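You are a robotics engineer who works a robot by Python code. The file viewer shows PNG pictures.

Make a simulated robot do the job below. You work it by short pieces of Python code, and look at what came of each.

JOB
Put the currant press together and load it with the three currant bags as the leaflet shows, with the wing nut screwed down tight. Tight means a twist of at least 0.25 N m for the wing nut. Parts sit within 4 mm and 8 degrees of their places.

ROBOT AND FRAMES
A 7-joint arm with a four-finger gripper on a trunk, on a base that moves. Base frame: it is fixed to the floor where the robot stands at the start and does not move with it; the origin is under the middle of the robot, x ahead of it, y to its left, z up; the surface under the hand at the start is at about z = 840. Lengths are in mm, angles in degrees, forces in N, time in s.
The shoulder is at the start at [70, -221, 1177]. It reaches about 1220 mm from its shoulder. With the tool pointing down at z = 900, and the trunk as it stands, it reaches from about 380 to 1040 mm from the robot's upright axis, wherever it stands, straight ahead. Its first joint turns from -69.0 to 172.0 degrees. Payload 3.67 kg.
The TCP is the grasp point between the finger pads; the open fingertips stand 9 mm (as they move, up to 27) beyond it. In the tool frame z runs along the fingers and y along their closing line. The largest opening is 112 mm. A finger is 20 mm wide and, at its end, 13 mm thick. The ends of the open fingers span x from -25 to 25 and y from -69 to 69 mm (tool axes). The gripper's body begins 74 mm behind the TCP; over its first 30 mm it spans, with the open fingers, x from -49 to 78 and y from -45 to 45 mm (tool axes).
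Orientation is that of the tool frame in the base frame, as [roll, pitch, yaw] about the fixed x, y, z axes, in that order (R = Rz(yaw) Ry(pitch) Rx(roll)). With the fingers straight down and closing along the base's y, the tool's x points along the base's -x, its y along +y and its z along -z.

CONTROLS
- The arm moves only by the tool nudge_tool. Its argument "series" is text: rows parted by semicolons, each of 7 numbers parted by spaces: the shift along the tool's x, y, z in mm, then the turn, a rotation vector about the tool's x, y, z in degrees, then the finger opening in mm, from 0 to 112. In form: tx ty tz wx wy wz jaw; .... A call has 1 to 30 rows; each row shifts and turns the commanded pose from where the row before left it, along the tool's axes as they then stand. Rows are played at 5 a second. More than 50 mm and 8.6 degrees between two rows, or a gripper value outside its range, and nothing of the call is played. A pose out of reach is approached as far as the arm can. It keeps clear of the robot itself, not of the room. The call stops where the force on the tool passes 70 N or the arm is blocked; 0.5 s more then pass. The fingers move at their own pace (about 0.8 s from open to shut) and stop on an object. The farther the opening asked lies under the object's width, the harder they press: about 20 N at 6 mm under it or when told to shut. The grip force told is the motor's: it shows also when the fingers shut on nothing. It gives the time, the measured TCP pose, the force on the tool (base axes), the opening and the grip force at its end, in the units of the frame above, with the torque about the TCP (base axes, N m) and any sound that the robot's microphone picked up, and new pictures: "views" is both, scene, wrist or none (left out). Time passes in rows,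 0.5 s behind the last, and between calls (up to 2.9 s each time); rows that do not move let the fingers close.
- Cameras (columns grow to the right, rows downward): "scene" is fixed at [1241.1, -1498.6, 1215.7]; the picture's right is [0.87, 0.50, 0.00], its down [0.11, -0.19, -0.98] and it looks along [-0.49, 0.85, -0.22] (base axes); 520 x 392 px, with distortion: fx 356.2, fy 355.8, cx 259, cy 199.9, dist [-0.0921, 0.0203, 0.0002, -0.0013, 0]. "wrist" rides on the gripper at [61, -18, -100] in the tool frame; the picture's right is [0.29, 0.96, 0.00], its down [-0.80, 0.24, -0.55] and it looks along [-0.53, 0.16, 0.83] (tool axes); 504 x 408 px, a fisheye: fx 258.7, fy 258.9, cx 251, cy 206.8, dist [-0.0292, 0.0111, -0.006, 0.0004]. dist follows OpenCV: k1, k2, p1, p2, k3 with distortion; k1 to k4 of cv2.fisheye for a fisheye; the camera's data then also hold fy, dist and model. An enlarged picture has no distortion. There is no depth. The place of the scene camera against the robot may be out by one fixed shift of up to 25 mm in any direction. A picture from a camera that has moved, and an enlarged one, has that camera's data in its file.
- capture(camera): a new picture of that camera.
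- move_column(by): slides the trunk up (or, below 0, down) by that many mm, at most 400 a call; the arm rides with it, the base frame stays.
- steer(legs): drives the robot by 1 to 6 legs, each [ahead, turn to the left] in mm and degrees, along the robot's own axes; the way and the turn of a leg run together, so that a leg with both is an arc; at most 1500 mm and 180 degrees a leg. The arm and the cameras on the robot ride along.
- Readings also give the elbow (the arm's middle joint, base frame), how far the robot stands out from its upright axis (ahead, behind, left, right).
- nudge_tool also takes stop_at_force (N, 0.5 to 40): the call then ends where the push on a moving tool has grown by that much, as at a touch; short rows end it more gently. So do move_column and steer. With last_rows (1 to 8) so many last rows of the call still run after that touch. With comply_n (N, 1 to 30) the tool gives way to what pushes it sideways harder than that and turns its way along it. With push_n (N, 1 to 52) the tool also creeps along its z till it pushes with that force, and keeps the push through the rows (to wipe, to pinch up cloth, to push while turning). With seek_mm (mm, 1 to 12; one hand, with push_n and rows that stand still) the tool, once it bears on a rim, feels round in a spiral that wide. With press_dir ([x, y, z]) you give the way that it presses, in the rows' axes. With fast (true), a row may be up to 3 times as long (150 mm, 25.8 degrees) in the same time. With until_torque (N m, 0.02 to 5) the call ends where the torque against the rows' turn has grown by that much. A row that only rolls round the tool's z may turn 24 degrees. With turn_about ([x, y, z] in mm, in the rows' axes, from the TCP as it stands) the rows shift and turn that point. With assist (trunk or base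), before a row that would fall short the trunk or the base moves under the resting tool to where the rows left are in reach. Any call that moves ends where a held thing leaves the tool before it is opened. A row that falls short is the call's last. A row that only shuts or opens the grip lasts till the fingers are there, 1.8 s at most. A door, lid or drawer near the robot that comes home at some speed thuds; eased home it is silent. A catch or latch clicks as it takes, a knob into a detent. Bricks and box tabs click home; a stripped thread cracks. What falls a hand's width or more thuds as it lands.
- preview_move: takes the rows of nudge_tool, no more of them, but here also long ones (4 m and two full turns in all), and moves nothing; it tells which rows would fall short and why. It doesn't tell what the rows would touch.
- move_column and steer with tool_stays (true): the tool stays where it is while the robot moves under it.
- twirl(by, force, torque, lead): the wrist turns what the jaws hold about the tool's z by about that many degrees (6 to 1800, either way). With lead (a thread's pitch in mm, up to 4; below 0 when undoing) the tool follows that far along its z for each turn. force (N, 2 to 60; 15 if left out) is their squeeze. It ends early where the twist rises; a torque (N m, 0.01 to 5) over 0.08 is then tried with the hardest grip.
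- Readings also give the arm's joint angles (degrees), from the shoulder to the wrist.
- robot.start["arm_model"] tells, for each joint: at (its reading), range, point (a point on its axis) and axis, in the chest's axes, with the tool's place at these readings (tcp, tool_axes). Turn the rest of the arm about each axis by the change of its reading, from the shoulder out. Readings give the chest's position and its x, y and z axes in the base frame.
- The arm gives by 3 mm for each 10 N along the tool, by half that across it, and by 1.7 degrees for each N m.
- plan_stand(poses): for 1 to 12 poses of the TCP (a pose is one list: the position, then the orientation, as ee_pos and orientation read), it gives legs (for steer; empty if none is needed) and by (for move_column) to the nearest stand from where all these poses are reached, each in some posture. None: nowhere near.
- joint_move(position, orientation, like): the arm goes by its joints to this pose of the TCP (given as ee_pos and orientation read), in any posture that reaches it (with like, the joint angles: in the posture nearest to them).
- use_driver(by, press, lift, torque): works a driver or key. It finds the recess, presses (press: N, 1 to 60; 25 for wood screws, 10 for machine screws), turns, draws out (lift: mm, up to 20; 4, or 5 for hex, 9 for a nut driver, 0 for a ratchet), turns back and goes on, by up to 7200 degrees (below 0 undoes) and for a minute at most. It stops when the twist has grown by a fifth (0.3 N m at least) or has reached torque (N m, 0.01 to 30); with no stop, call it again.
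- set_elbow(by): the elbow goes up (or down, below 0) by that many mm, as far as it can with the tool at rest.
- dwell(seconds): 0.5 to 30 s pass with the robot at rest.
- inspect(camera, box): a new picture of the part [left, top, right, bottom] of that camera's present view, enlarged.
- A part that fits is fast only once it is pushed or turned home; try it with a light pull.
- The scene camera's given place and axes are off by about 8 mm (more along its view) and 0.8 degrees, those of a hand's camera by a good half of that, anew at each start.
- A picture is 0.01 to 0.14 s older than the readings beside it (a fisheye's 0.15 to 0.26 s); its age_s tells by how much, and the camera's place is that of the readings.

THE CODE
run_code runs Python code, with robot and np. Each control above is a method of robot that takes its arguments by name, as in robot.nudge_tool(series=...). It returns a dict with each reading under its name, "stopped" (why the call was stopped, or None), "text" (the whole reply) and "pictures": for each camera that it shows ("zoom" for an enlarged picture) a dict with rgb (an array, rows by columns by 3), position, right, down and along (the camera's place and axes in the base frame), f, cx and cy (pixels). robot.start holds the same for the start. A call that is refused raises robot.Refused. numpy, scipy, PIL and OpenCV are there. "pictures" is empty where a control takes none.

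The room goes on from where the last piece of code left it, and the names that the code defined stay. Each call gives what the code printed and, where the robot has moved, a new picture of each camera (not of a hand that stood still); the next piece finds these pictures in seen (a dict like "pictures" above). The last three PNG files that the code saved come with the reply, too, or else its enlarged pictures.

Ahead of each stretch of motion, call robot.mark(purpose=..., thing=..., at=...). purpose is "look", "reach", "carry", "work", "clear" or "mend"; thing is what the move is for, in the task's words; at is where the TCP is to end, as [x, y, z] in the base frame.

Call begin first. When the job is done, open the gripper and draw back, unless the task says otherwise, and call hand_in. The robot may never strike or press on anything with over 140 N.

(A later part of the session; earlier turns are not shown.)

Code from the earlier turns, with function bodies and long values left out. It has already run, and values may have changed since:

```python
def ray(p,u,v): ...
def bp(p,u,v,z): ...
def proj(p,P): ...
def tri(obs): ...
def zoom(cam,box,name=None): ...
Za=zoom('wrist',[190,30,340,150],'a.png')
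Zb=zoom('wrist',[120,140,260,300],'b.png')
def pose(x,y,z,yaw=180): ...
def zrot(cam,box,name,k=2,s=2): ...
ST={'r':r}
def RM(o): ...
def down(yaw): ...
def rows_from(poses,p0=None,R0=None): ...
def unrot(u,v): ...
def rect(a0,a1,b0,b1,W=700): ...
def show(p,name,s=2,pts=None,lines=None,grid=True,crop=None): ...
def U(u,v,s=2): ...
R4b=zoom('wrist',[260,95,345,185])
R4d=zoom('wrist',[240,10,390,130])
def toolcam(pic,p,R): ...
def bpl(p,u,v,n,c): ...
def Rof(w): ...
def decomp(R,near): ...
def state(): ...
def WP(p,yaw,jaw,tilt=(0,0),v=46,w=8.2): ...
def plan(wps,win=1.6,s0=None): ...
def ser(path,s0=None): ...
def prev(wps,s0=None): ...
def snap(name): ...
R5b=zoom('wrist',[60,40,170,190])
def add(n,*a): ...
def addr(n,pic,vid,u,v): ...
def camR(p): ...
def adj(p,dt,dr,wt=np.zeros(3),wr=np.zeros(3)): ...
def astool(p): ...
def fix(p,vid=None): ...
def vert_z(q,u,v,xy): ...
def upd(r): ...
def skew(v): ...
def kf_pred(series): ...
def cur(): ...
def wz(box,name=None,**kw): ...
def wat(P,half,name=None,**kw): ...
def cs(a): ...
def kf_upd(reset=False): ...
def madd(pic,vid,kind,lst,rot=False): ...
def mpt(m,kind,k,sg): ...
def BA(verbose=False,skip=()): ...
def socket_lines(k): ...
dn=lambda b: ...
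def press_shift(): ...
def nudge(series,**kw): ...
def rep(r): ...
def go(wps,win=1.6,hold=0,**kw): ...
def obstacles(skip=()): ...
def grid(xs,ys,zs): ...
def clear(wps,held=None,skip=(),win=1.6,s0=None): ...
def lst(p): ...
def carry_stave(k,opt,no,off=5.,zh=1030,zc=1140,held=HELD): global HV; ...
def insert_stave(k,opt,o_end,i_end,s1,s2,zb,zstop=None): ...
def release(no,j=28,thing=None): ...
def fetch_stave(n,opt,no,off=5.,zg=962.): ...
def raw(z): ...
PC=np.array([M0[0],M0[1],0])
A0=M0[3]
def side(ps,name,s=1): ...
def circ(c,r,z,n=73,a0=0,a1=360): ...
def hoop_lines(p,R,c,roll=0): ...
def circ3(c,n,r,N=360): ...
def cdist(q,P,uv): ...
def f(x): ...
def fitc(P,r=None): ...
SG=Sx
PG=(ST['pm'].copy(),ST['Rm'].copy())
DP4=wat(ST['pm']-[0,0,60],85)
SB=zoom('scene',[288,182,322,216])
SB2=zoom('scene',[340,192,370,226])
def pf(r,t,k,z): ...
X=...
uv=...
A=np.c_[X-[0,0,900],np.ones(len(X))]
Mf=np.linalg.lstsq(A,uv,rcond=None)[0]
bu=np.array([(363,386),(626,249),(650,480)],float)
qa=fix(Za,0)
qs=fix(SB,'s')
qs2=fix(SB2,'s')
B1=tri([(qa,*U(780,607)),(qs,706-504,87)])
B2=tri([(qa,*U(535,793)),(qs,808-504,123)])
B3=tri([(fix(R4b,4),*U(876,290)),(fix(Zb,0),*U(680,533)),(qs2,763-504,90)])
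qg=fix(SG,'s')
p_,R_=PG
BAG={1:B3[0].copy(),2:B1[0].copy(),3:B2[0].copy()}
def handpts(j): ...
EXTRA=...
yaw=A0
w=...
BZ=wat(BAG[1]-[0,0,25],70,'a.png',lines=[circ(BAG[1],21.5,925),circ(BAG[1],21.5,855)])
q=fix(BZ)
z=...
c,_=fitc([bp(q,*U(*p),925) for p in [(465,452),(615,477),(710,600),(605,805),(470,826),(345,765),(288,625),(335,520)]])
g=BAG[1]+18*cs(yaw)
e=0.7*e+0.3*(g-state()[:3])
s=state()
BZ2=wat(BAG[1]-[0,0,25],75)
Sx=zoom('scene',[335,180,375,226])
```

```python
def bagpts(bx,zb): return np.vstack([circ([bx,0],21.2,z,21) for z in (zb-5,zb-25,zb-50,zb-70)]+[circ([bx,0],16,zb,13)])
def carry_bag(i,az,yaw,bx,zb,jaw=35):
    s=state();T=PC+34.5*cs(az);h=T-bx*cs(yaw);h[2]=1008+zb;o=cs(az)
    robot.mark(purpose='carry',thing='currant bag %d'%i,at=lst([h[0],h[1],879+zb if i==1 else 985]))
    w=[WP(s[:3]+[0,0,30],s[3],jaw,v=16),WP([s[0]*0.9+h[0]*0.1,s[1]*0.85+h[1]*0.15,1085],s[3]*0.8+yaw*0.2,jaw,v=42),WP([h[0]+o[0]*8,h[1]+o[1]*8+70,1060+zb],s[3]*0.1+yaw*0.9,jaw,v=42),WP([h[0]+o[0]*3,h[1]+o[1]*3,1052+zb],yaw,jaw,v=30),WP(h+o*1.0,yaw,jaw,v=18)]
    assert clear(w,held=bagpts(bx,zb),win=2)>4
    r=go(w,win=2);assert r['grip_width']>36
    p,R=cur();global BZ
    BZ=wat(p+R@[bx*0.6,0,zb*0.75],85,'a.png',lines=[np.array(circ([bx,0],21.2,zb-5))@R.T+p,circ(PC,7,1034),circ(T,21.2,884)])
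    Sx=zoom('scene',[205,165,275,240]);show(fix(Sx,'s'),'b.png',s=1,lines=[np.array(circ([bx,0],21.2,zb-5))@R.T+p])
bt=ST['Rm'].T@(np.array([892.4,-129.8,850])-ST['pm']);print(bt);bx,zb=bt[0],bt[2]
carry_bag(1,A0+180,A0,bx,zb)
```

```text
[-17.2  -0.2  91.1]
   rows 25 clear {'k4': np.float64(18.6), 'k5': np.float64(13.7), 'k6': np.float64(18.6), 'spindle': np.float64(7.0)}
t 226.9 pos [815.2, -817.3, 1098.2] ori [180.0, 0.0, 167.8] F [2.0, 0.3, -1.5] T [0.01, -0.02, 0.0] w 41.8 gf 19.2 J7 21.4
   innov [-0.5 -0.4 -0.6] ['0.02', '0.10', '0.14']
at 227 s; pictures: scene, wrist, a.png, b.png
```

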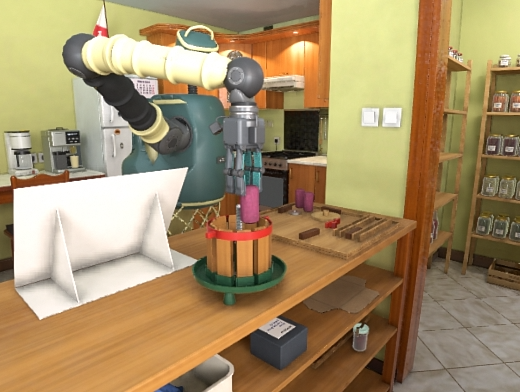

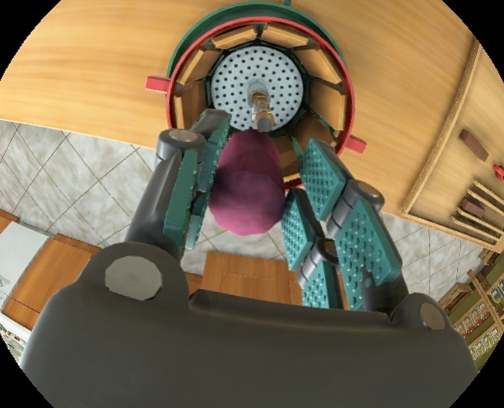

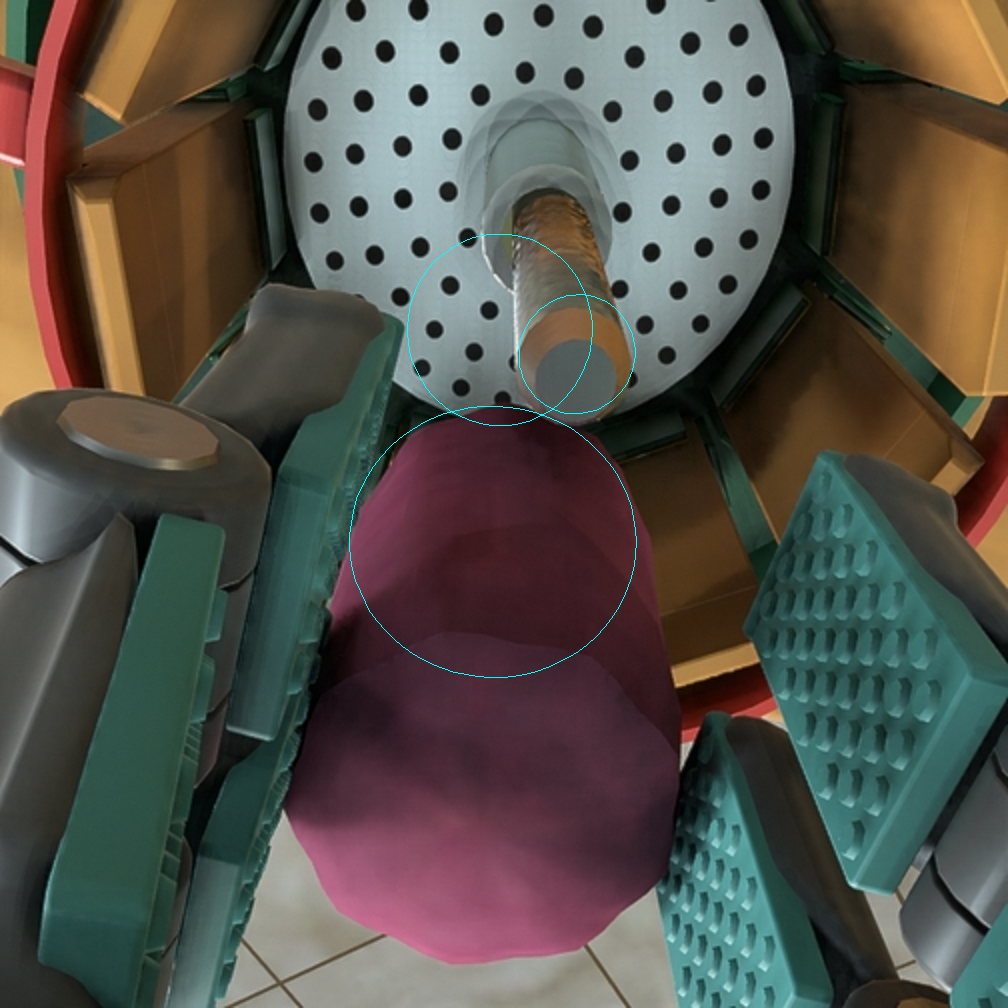

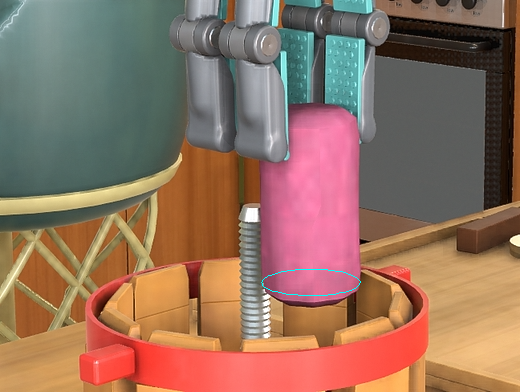

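```python
s=state()
r=go([WP([s[0],s[1],1005],s[3],35,v=22),WP([s[0],s[1],992],s[3],35,v=12)],win=1.0) if False else None
r=go([WP([s[0],s[1],990],s[3],35,v=12),WP([s[0],s[1],967.5],s[3],35,v=3.5)],win=0.6,stop_at_force=5)
print('bag bottom',ST['pm'][2]-zb)
Sx=zoom('scene',[205,185,275,245]);BZ=wz([60,0,460,300]);side([Sx,BZ],'a.png')
```

```text
t 233.3 pos [815.3, -815.4, 971.8] ori [-179.9, 0.1, 167.8] F [-0.3, -0.1, -0.3] T [-0.03, 0.04, 0.0] w 41.8 gf 19.1 J7 23.3
    ["stopped in row 16: the force on the tool changed by as much as was asked; the commanded pose now lies on the row's line, as far along as the tool got"]
   innov [0.1 1.3 4.3] ['-0.05', '-0.01', '0.07']
bag bottom 880.625691869115
at 233 s; pictures: scene, wrist, a.png
```

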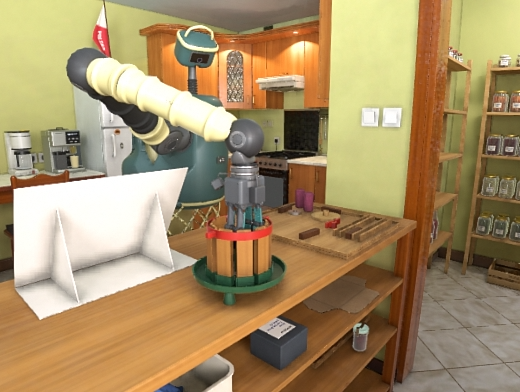

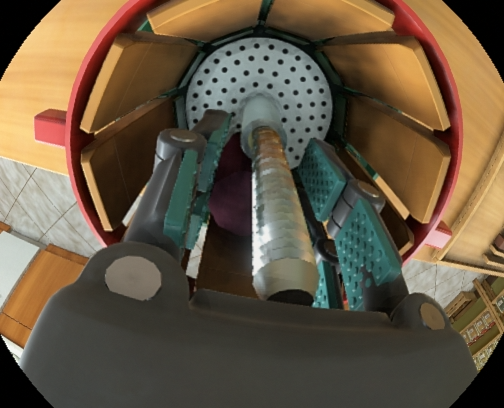

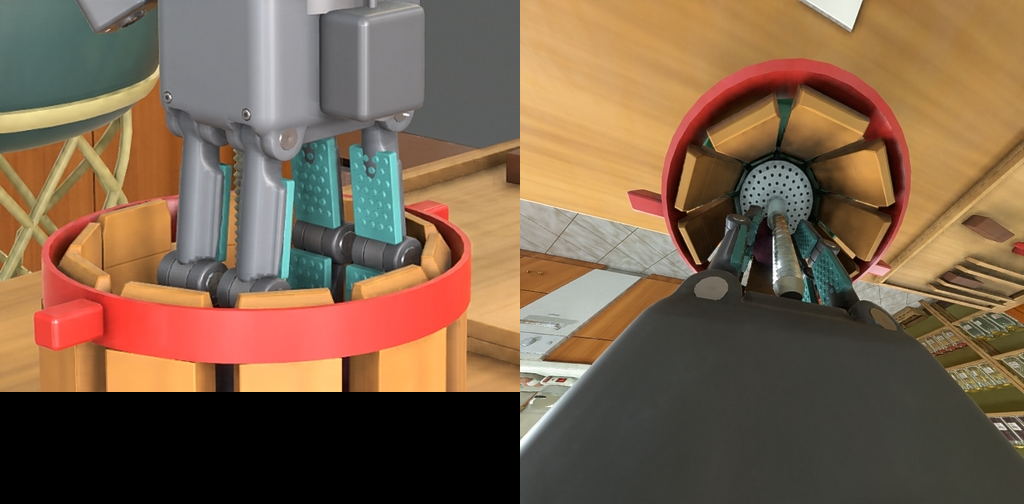

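```python
release(0,j=46.5,thing='currant bag 1')
def reach_bag(i,yaw,bx):
    g=BAG[i]-bx*cs(yaw);s=state()
    robot.mark(purpose='reach',thing='currant bag %d'%i,at=lst([g[0],g[1],943]))
    w=[WP([s[0],s[1],1003],s[3],46.5,v=16),WP([s[0],s[1],1108],s[3],46.5,v=38),WP([g[0]+10,g[1]-60,1030],yaw*0.9+s[3]*0.1,56),WP([g[0],g[1],972],yaw,56,v=36)]
    clear(w);r=go(w);assert not r['stopped']
    global BZ;BZ=wat(BAG[i]-[0,0,25],65,'a.png',lines=[circ(BAG[i],21.2,925),circ(BAG[i],21.2,855)])
reach_bag(2,A0+60,15)
V17=dict(all=raw(wz([0,0,250,260])))
```

```text
t 233.8 pos [815.1, -815.4, 972.1] ori [180.0, 0.0, 167.8] F [-0.2, 0.4, -0.3] T [-0.01, 0.0, 0.01] w 47.0 gf 0.1 J7 23.2
    ['mean force: [0.3, 0.35, 0.05]']
   innov [-0.1  0.5  0.3] ['0.04', '0.05', '0.07']
   rows 25 clear {'k2': np.float64(18.1), 'k3': np.float64(10.6), 'k4': np.float64(1.4), 'k5': np.float64(20.9), 'k6': np.float64(0.6), 'k7': np.float64(9.4), 'k8': np.float64(16.9), 'spindle': np.float64(6.1)}
t 239.8 pos [630.7, -32.3, 967.2] ori [180.0, -0.3, -132.3] F [0.3, 0.1, -0.7] T [-0.04, 0.01, -0.02] w 56.2 gf 0.1 J7 41.0
   innov [ 0.7 -1.6 -3.9] ['-0.26', '0.22', '0.00']
at 240 s; pictures: scene, wrist, a.png
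```

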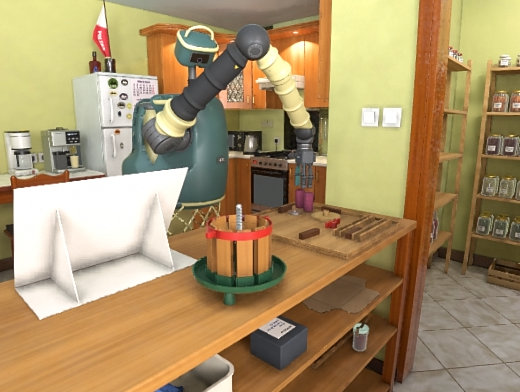

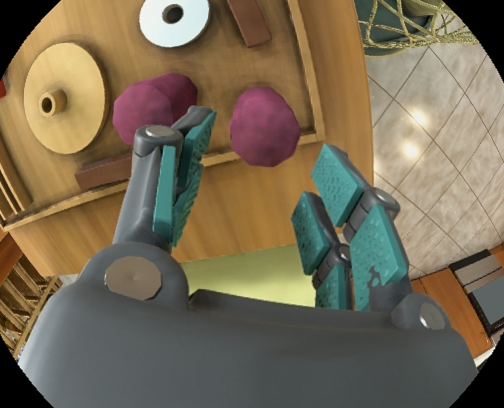

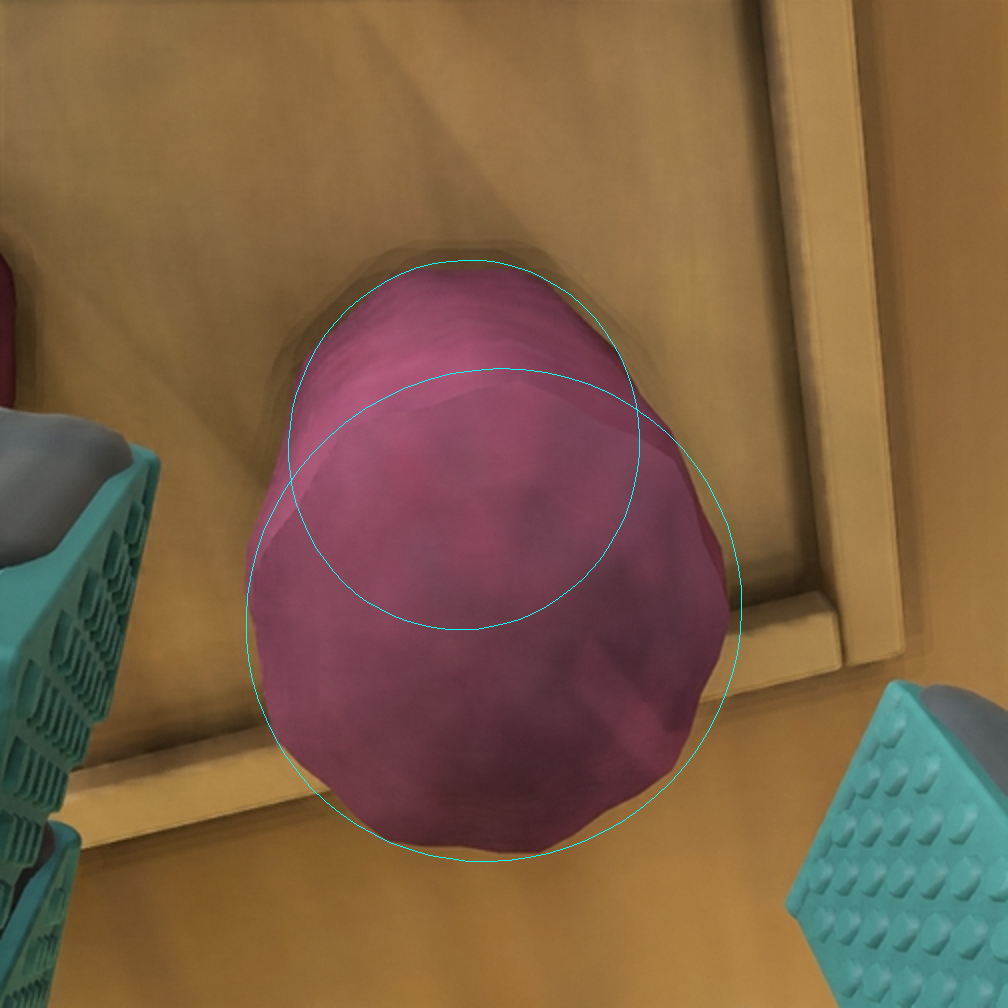

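```python
V17.update(washer=raw(wz([130,0,220,60])),blockB=raw(wz([65,140,145,200])),bag=raw(wz([105,60,205,150])),plate=raw(wz([15,35,120,160])),blockA=raw(wz([215,0,285,55])))
def grip_bag(i,yaw,bx):
    g=BAG[i]-bx*cs(yaw);g[2]=943.5
    r=go([WP([g[0],g[1],958],yaw,55,v=12),WP(g,yaw,54,v=12)],win=1.0)
    e=g-ST['pm'];e=0.7*e+0.3*(g-state()[:3]);print(e);assert np.linalg.norm(e)<4
    s=state();r=go([WP(s[:3]+e,s[3],44,v=5),WP(s[:3]+e,s[3],34)],win=0.5,hold=2);assert r['grip_width']>37
    bt=ST['Rm'].T@(np.array([*BAG[i][:2],850])-ST['pm']);print(bt);return bt[0],bt[2]
bx,zb=grip_bag(2,A0+60,15)
carry_bag(2,A0+60,A0+60,bx,zb,34)
```

```text
t 241.0 pos [629.8, -30.9, 942.8] ori [180.0, -0.3, -132.3] F [-0.2, 0.6, 0.1] T [-0.01, -0.03, 0.04] w 54.5 gf 0.1 J7 42.5
   innov [-0.9 -0.1 -0.4] ['-0.21', '0.22', '0.01']
[0.8 0.1 0.4]
t 242.1 pos [630.7, -31.8, 945.2] ori [-179.9, 0.0, -132.4] F [0.3, 0.6, -0.2] T [0.03, 0.03, -0.05] w 40.7 gf 20.0 J7 42.7
    ['mean force: [-0.37, -0.22, 1.14]']
   innov [-1.1 -1.2  1.6] ['0.02', '-0.02', '-0.15']
[13.6  0.2 95.2]
   rows 28 clear {'k1': np.float64(15.8), 'k2': np.float64(14.6), 'k3': np.float64(23.2), 'spindle': np.float64(4.4)}
t 248.6 pos [783.0, -827.9, 1104.1] ori [-179.9, 0.0, -132.4] F [-0.4, 0.2, -1.4] T [0.0, 0.01, -0.03] w 40.7 gf 19.2 J7 -34.3
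   innov [0.6 1.3 0.6] ['0.00', '-0.07', '-0.15']
at 249 s; pictures: scene, wrist, a.png, b.png
```

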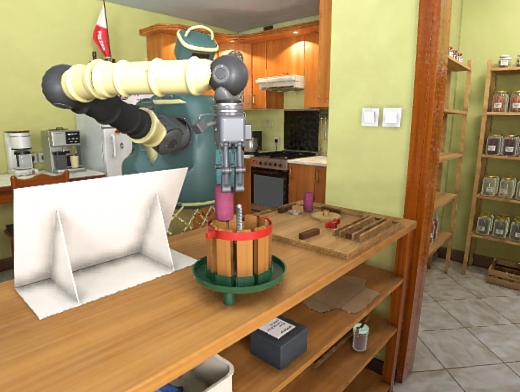

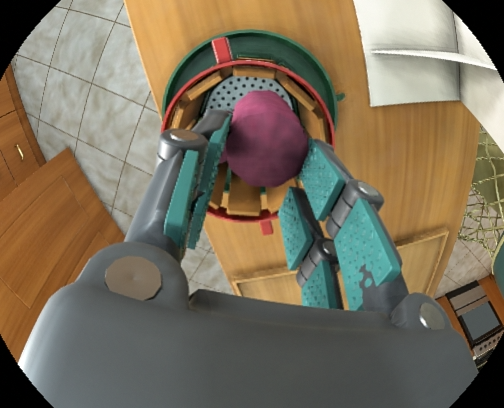

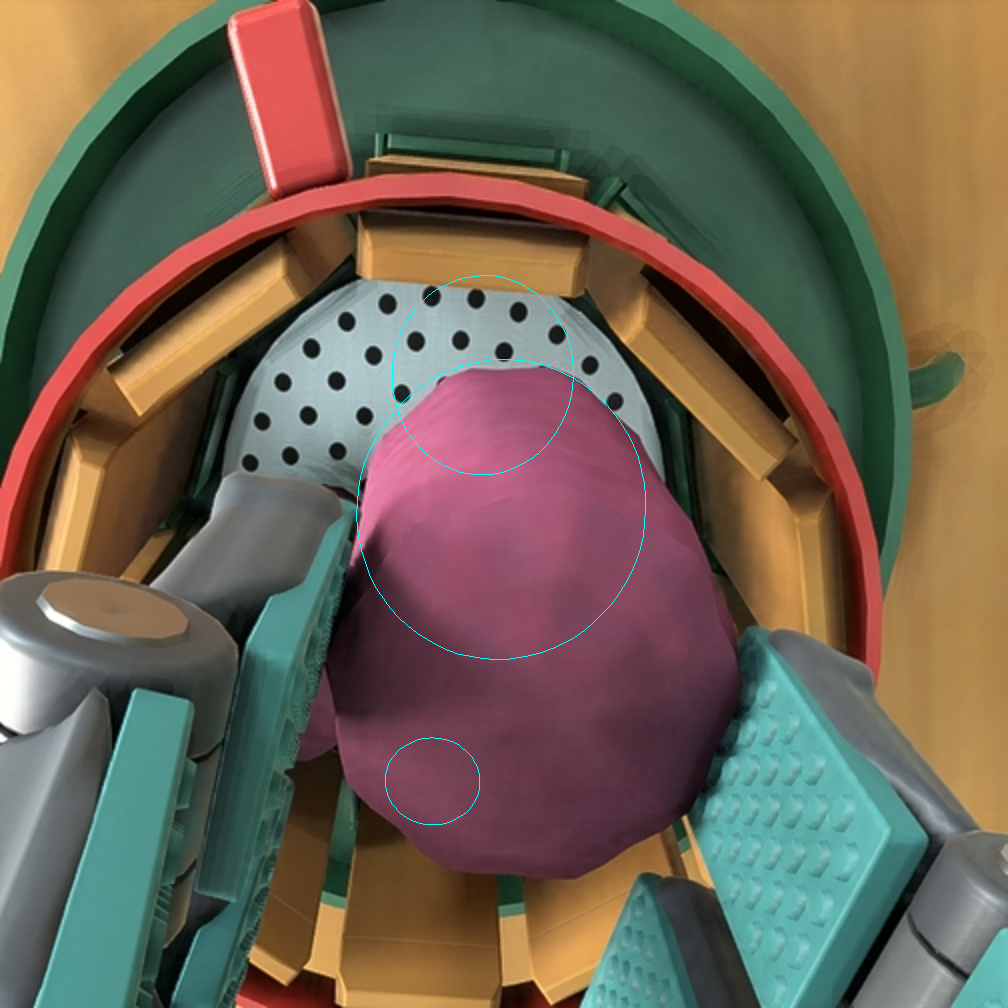

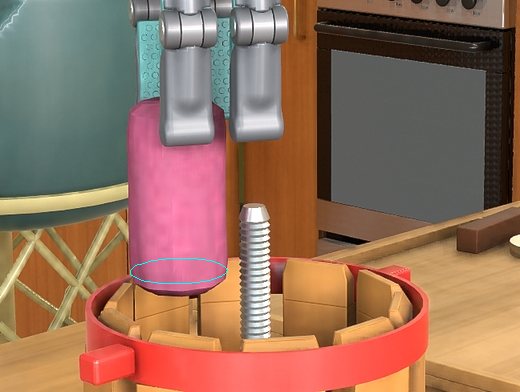

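```python
def drop_bag(i,shift=(0,0)):
    s=state();t=s[:2]+shift;dz=0.5*(ST['pm'][2]+s[2])-985.0
    r=go([WP([t[0],t[1],s[2]-25],s[3],34,v=14),WP([t[0],t[1],s[2]-dz+15],s[3],34,v=22),WP([t[0],t[1],s[2]-dz],s[3],34,v=7)],win=1.0)
    print('bag bottom',ST['pm'][2]-zb,'centre',ST['pm']+ST['Rm']@[bx,0,zb]-PC);assert abs(r['wrist_force'][2]+1.2)<2.5
    release(0,j=46,thing='currant bag %d'%i)
    global BZ;BZ=wz([120,30,400,280],'a.png')
drop_bag(2,-0.7*cs(A0+60)[:2])
```

```text
t 250.7 pos [783.7, -827.8, 986.4] ori [-179.6, 0.3, -132.4] F [0.4, -0.8, 3.5] T [0.0, -0.2, -0.01] w 40.7 gf 19.8 J7 -33.2
   innov [0.5 0.2 2.1] ['-0.02', '-0.50', '-0.12']
bag bottom 891.8372335092228 centre [-21.5 -24.3 891.8]
Traceback (most recent call last):
  File "code72", line 7, in <module>
    drop_bag(2,-0.7*cs(A0+60)[:2])
    ~~~~~~~~^^^^^^^^^^^^^^^^^^^^^^
  File "code72", line 4, in drop_bag
    print('bag bottom',ST['pm'][2]-zb,'centre',ST['pm']+ST['Rm']@[bx,0,zb]-PC);assert abs(r['wrist_force'][2]+1.2)<2.5
                                                                                      ^^^^^^^^^^^^^^^^^^^^^^^^^^^^^^^^
AssertionError
at 251 s; pictures: scene, wrist
```

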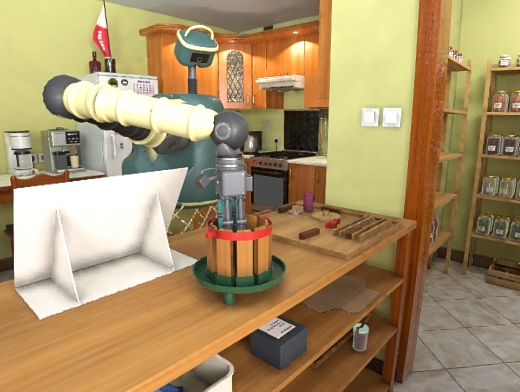

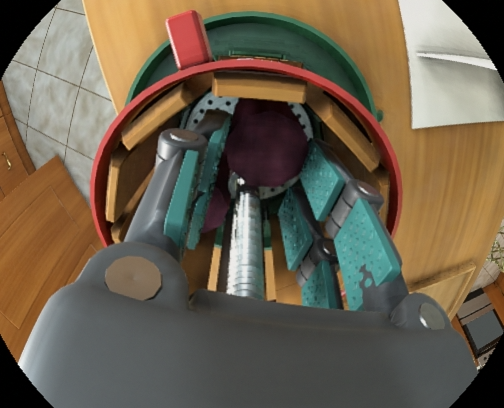

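```python
s=state();robot.mark(purpose='clear',thing='currant bag 2',at=lst(s[:3]+[0,0,2.5]))
r=nudge('0 0 -2.5 0 0 0 34; 0 0 0 0 0 0 34; 0 0 0 0 0 0 46');ST['jaw']=46
BZ=wz([150,50,370,260],'a.png',lines=[circ(PC+34.5*cs(A0+60),21,955),circ(PC+34.5*cs(A0+180),21,955)])
```

```text
t 251.6 pos [783.7, -827.8, 986.9] ori [-179.8, -0.1, -132.3] F [0.5, -1.2, 2.9] T [0.04, -0.15, -0.02] w 46.6 gf 1.1 J7 -33.1
    ['mean force: [0.12, -0.84, 2.03]']
   innov [-0.6 -0.3 -1.2] ['-0.21', '0.00', '-0.05']
at 252 s; pictures: scene, wrist, a.png
```

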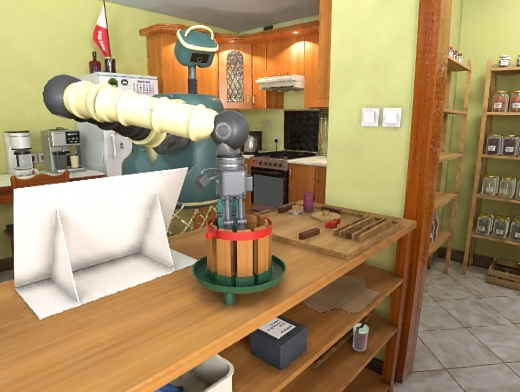

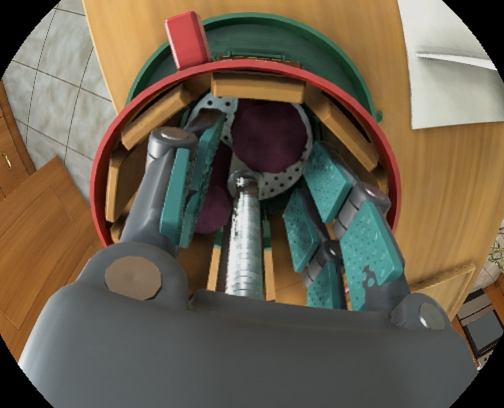

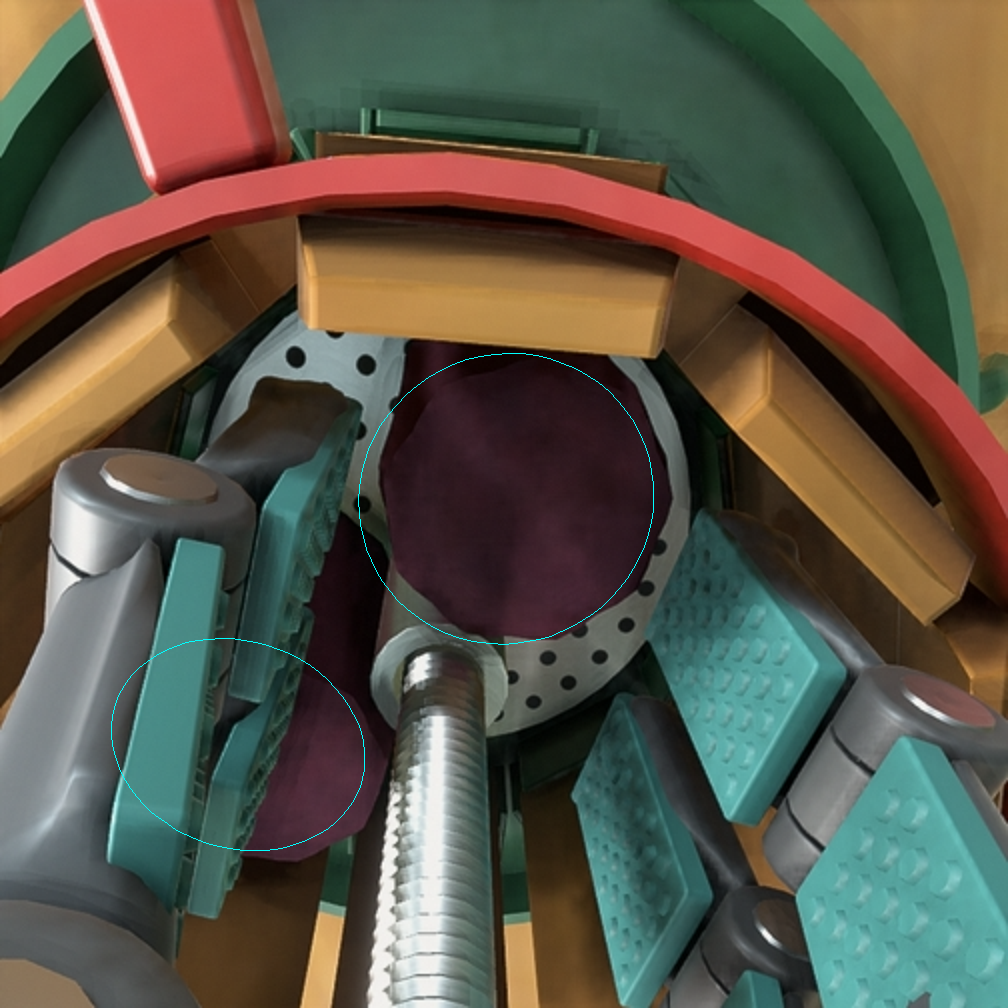

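```python
q=fix(V17['bag']);side([V17['bag']],'b.png')
reach_bag(3,A0+120,-15)
```

```text
rows 23 clear {'k0': np.float64(9.3), 'k1': np.float64(6.9), 'k2': np.float64(13.1), 'k3': np.float64(6.0), 'k4': np.float64(20.3), 'k5': np.float64(24.5), 'k9': np.float64(21.1), 'spindle': np.float64(13.4), 'lugB': np.float64(19.6)}
t 257.4 pos [682.6, -98.7, 971.6] ori [-179.9, 0.0, -72.1] F [0.3, 0.5, 0.1] T [-0.01, 0.01, -0.02] w 56.6 gf 0.1 J7 -21.6
   innov [-1.3 -1.2  0.1] ['-0.02', '-0.03', '0.18']
at 257 s; pictures: scene, wrist, b.png, a.png
```

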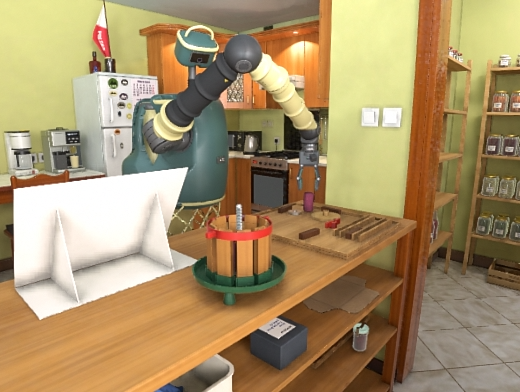

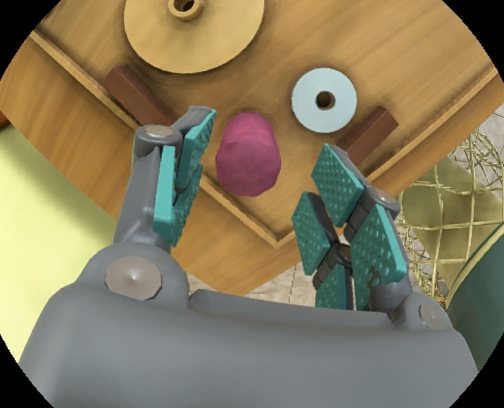

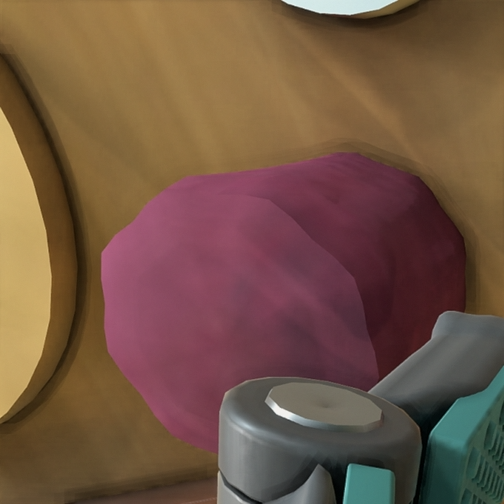

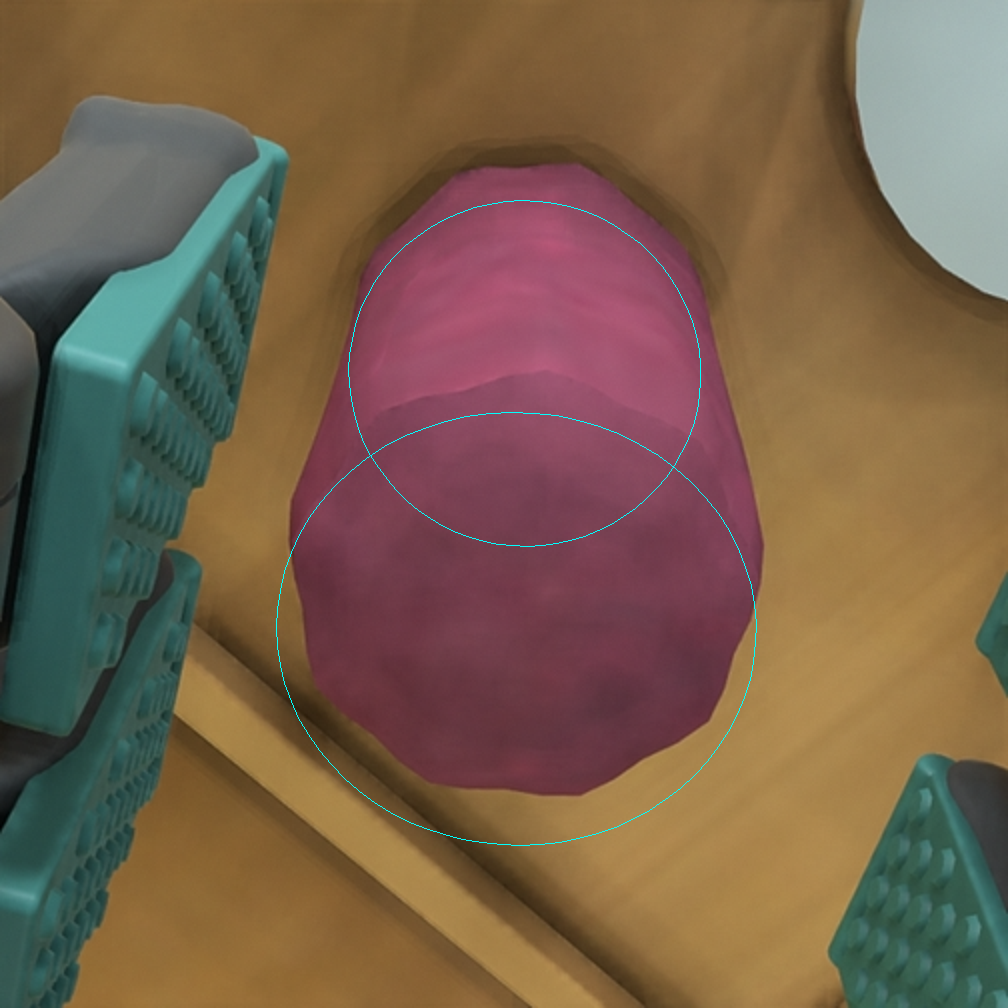

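```python
q=fix(BZ)
c,e=fitc([bp(q,*U(*p),925) for p in [(540,371),(375,415),(292,550),(313,685),(430,783),(582,795),(710,720),(762,570),(700,440)]]);print(c,e)
c2,e=fitc([bp(q,*U(*p),856) for p in [(462,167),(577,164),(366,268),(690,255)]],21.4);print(c2,e)
BAG[3][:2]=c[:2]
V18=dict(washer=raw(wz([280,55,370,145])),blockB=raw(wz([95,55,185,135])),plate=raw(wz([115,0,275,85])))
bx,zb=grip_bag(3,A0+120,-15)
carry_bag(3,A0-60,A0+120,bx,zb,34)
BZ2=wz([160,0,360,160],'c.png',lines=[circ(PC+34.5*cs(A0+60),21,956),circ(PC+34.5*cs(A0+180),21,956)])
```

```text
[680.5 -87.   20.6] 0.1799286468431589
[680.8 -87.4  21.4] 0.2998312402693095
t 258.5 pos [684.8, -100.6, 943.9] ori [179.9, 0.0, -72.2] F [-0.5, 0.4, 1.2] T [-0.02, 0.02, 0.03] w 53.9 gf 0.1 J7 -20.8
   innov [-0.4  0.4  0.3] ['-0.01', '0.09', '0.12']
[ 0.3 -0.3 -0.3]
t 259.7 pos [684.8, -101.1, 943.9] ori [179.8, 0.2, -72.2] F [0.6, 0.6, 3.2] T [0.02, 0.02, -0.03] w 41.6 gf 19.5 J7 -21.0
    ['mean force: [-0.02, 0.49, 3.27]']
   innov [-0.3  0.2  0.7] ['0.13', '0.26', '0.07']
[-14.6  -0.5  94.1]
   rows 25 clear {'k7': np.float64(23.2), 'k8': np.float64(14.6), 'k9': np.float64(15.8), 'spindle': np.float64(6.6)}
t 265.7 pos [792.0, -793.4, 1100.5] ori [179.8, 0.1, -72.2] F [-0.3, -0.4, -1.6] T [-0.01, -0.03, 0.0] w 41.6 gf 19.1 J7 -90.0
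   innov [ 0.7 -0.6 -1.6] ['0.08', '0.15', '0.13']
at 266 s; pictures: scene, wrist, a.png, b.png, c.png
```

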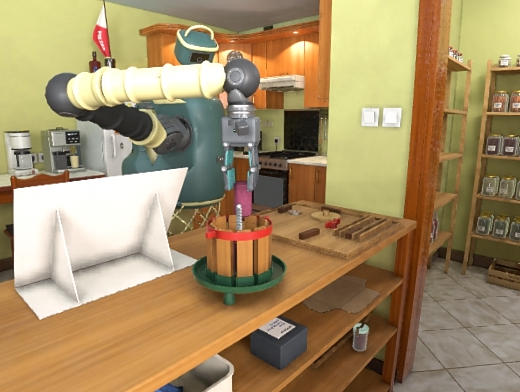

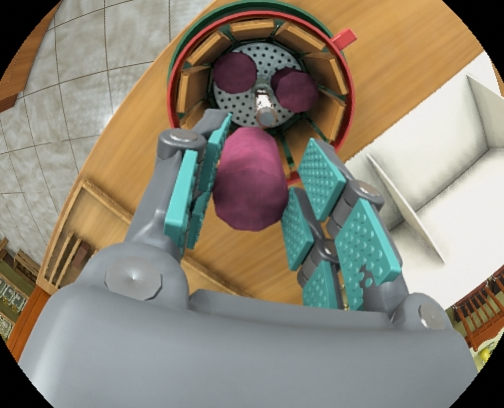

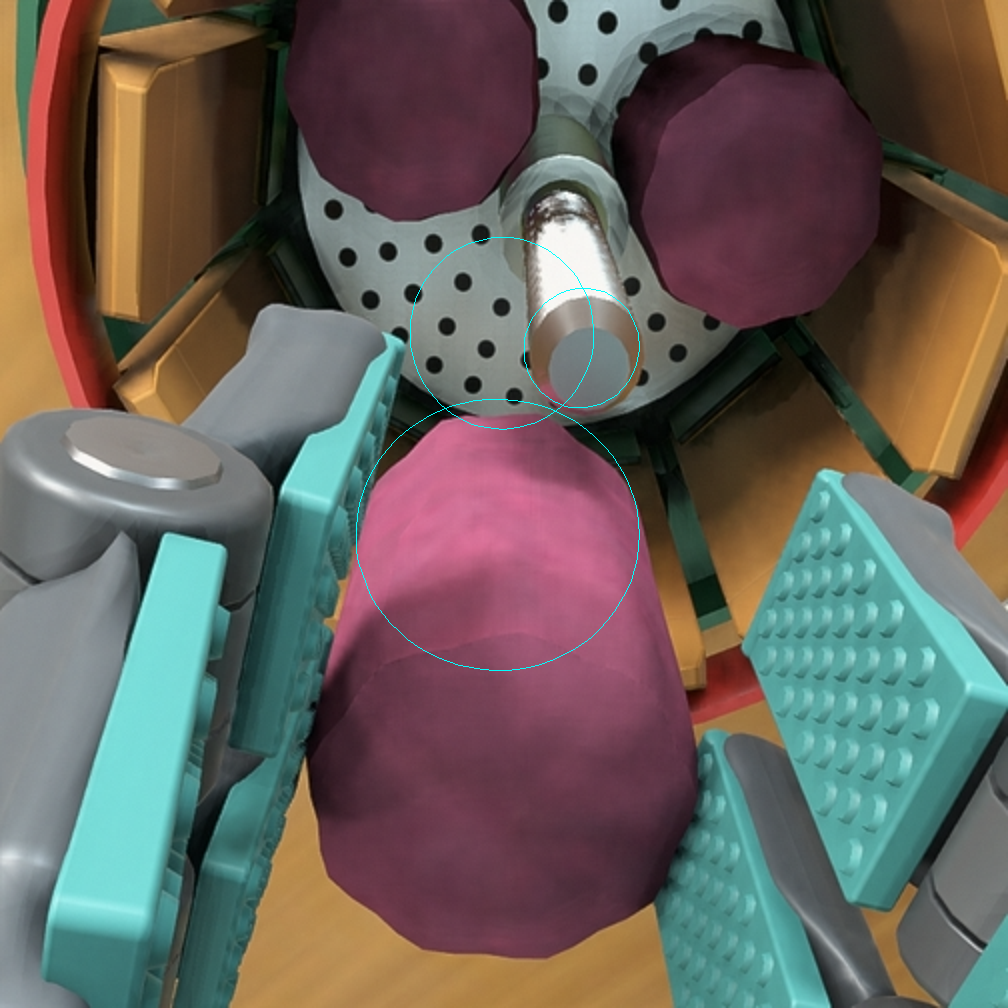

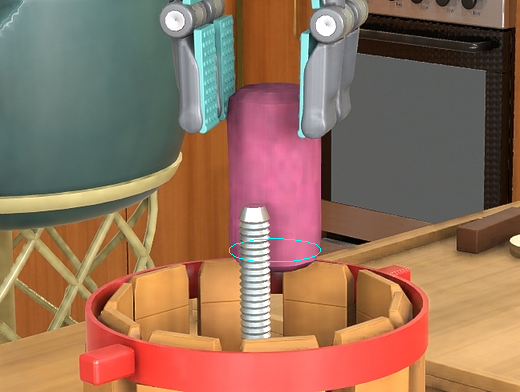

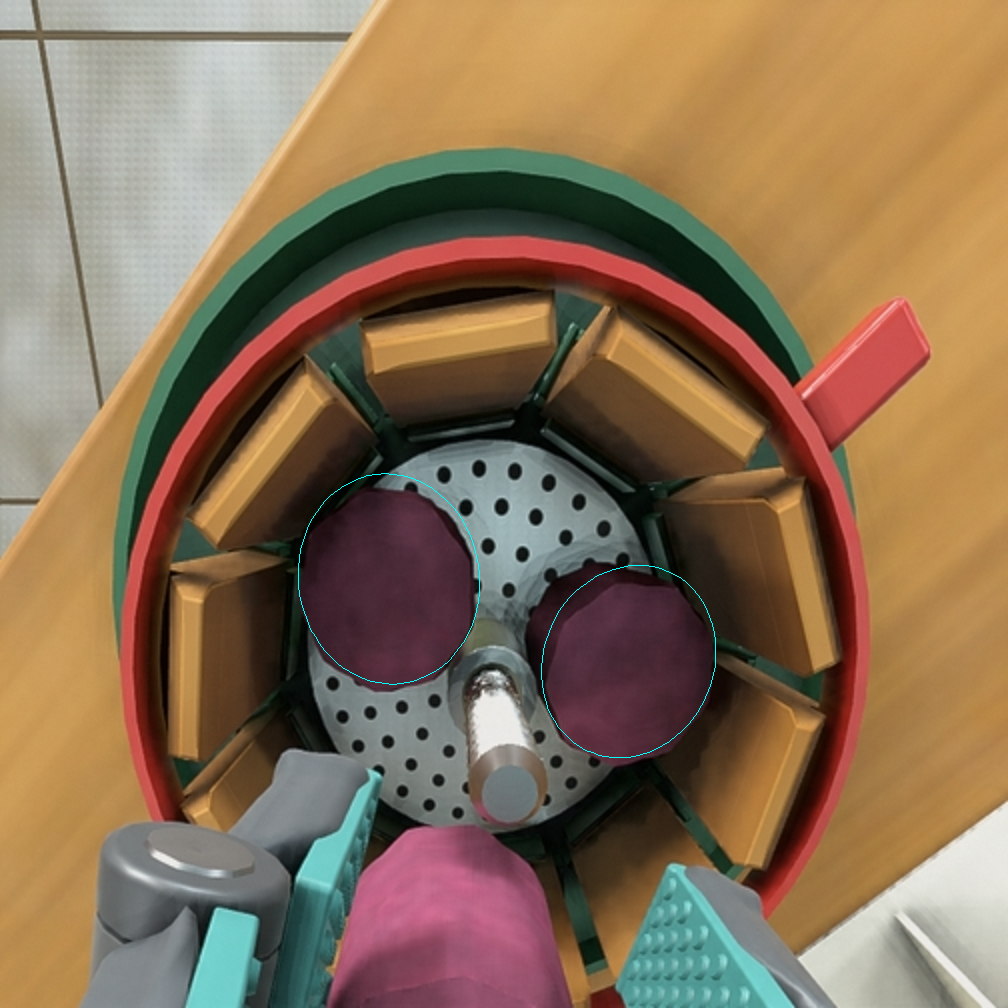

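```python
s=state();t=s[:3]-1.3*cs(A0-60);dz=0.5*(ST['pm'][2]+s[2])-988.7
r=go([WP([t[0],t[1],s[2]-25],s[3],34,v=14),WP([t[0],t[1],s[2]-dz+15],s[3],34,v=22),WP([t[0],t[1],s[2]-dz],s[3],34,v=6)],win=1.0)
print('bag bottom',ST['pm'][2]-zb,'centre',ST['pm']+ST['Rm']@[bx,0,zb]-PC);assert abs(r['wrist_force'][2]+1.2)<2.5
release(0,j=46,thing='currant bag 3')
BZ=wz([140,20,380,260],'a.png',lines=[circ(PC+34.5*cs(A0+a),21,956) for a in (60,180,-60)])
side([V18['plate'],V17['plate']],'b.png')
```

```text
t 268.0 pos [793.3, -794.3, 988.5] ori [179.8, 0.2, -72.2] F [-0.8, -0.4, -1.2] T [-0.02, -0.03, 0.0] w 41.6 gf 18.9 J7 -89.4
   innov [0.4 0.5 0.3] ['0.11', '0.25', '0.10']
bag bottom 894.9826012243404 centre [ -9.8  32.8 895. ]
t 268.5 pos [792.8, -794.3, 989.0] ori [180.0, 0.2, -72.1] F [-0.1, 0.0, -0.3] T [-0.01, 0.02, -0.03] w 45.7 gf 0.1 J7 -89.4
    ['mean force: [-0.57, -0.06, -0.23]']
   innov [-0.3  0.3  0.6] ['0.15', '0.12', '0.15']
at 269 s; pictures: scene, wrist, a.png, b.png
```

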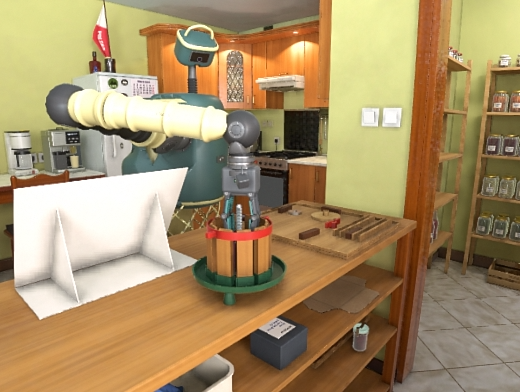

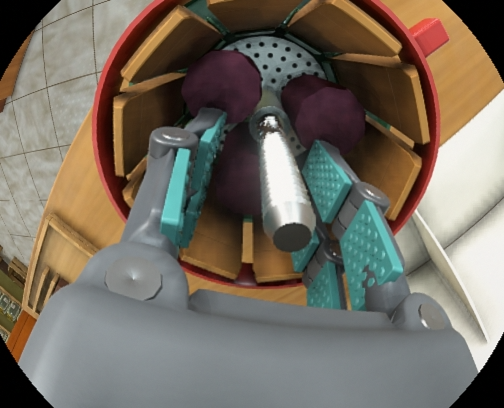

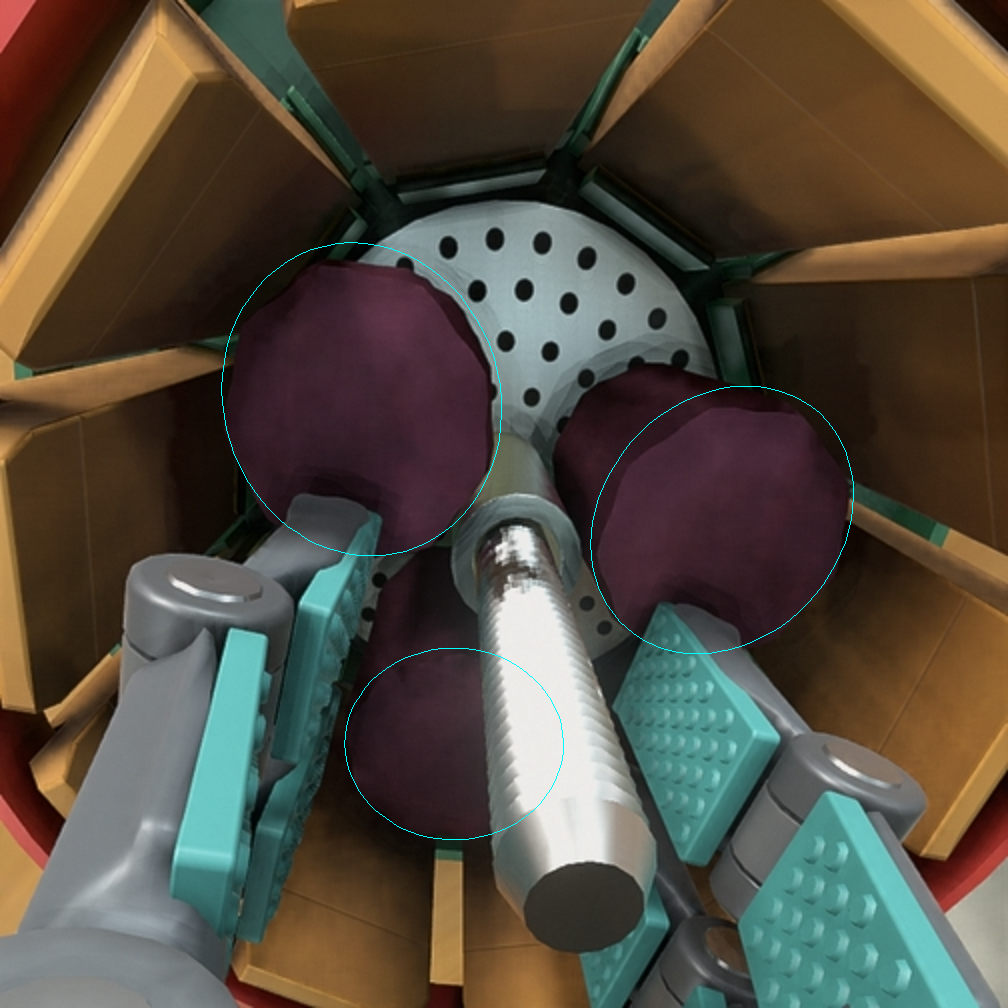

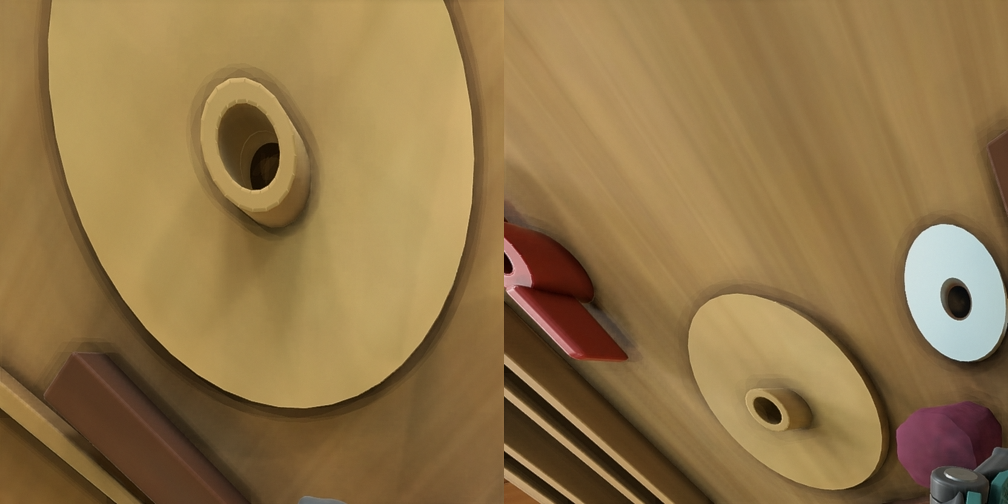

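```python
HB,e=tri([(fix(V18['plate']),249,146),(fix(V17['plate']),767-504,409),(fix(R5b,5),*U(625,793)),(fix(R4d,4),*U(623,479))]);print(HB,e)
s=state();yaw=200.
robot.mark(purpose='reach',thing='pressing plate',at=lst([HB[0],HB[1],890]))
w=[WP([s[0],s[1],1010],s[3],46,v=16),WP([s[0],s[1],1108],s[3],46,v=38),WP([HB[0],HB[1]-60,985],yaw+8,38),WP([HB[0],HB[1],925],yaw,38,v=36)]
clear(w);r=go(w)
PZ=wat(HB-[0,0,15],110,'a.png',lines=[circ(HB,12,HB[2]),circ(HB,57.7,860)])
V19=dict(all=raw(wz([0,0,504,300])))
```

```text
[ 782.3 -155.4  879.1] [0.8295868902718465, 1.4180671205967175, 0.559643159478139, 1.3997066795090232]
   rows 21 clear {'k0': np.float64(10.5), 'k1': np.float64(22.4), 'k5': np.float64(24.0), 'k6': np.float64(20.1), 'k7': np.float64(5.8), 'k8': np.float64(13.6), 'k9': np.float64(7.9), 'spindle': np.float64(13.6), 'lugA': np.float64(19.8)}
t 274.0 pos [782.0, -157.4, 922.9] ori [-179.8, 0.0, -159.7] F [-0.2, -0.4, -0.1] T [0.0, -0.03, -0.01] w 38.5 gf 0.1 J7 52.3
   innov [-0.1 -1.9 -1.4] ['-0.15', '-0.12', '0.20']
at 274 s; pictures: scene, wrist, a.png
```

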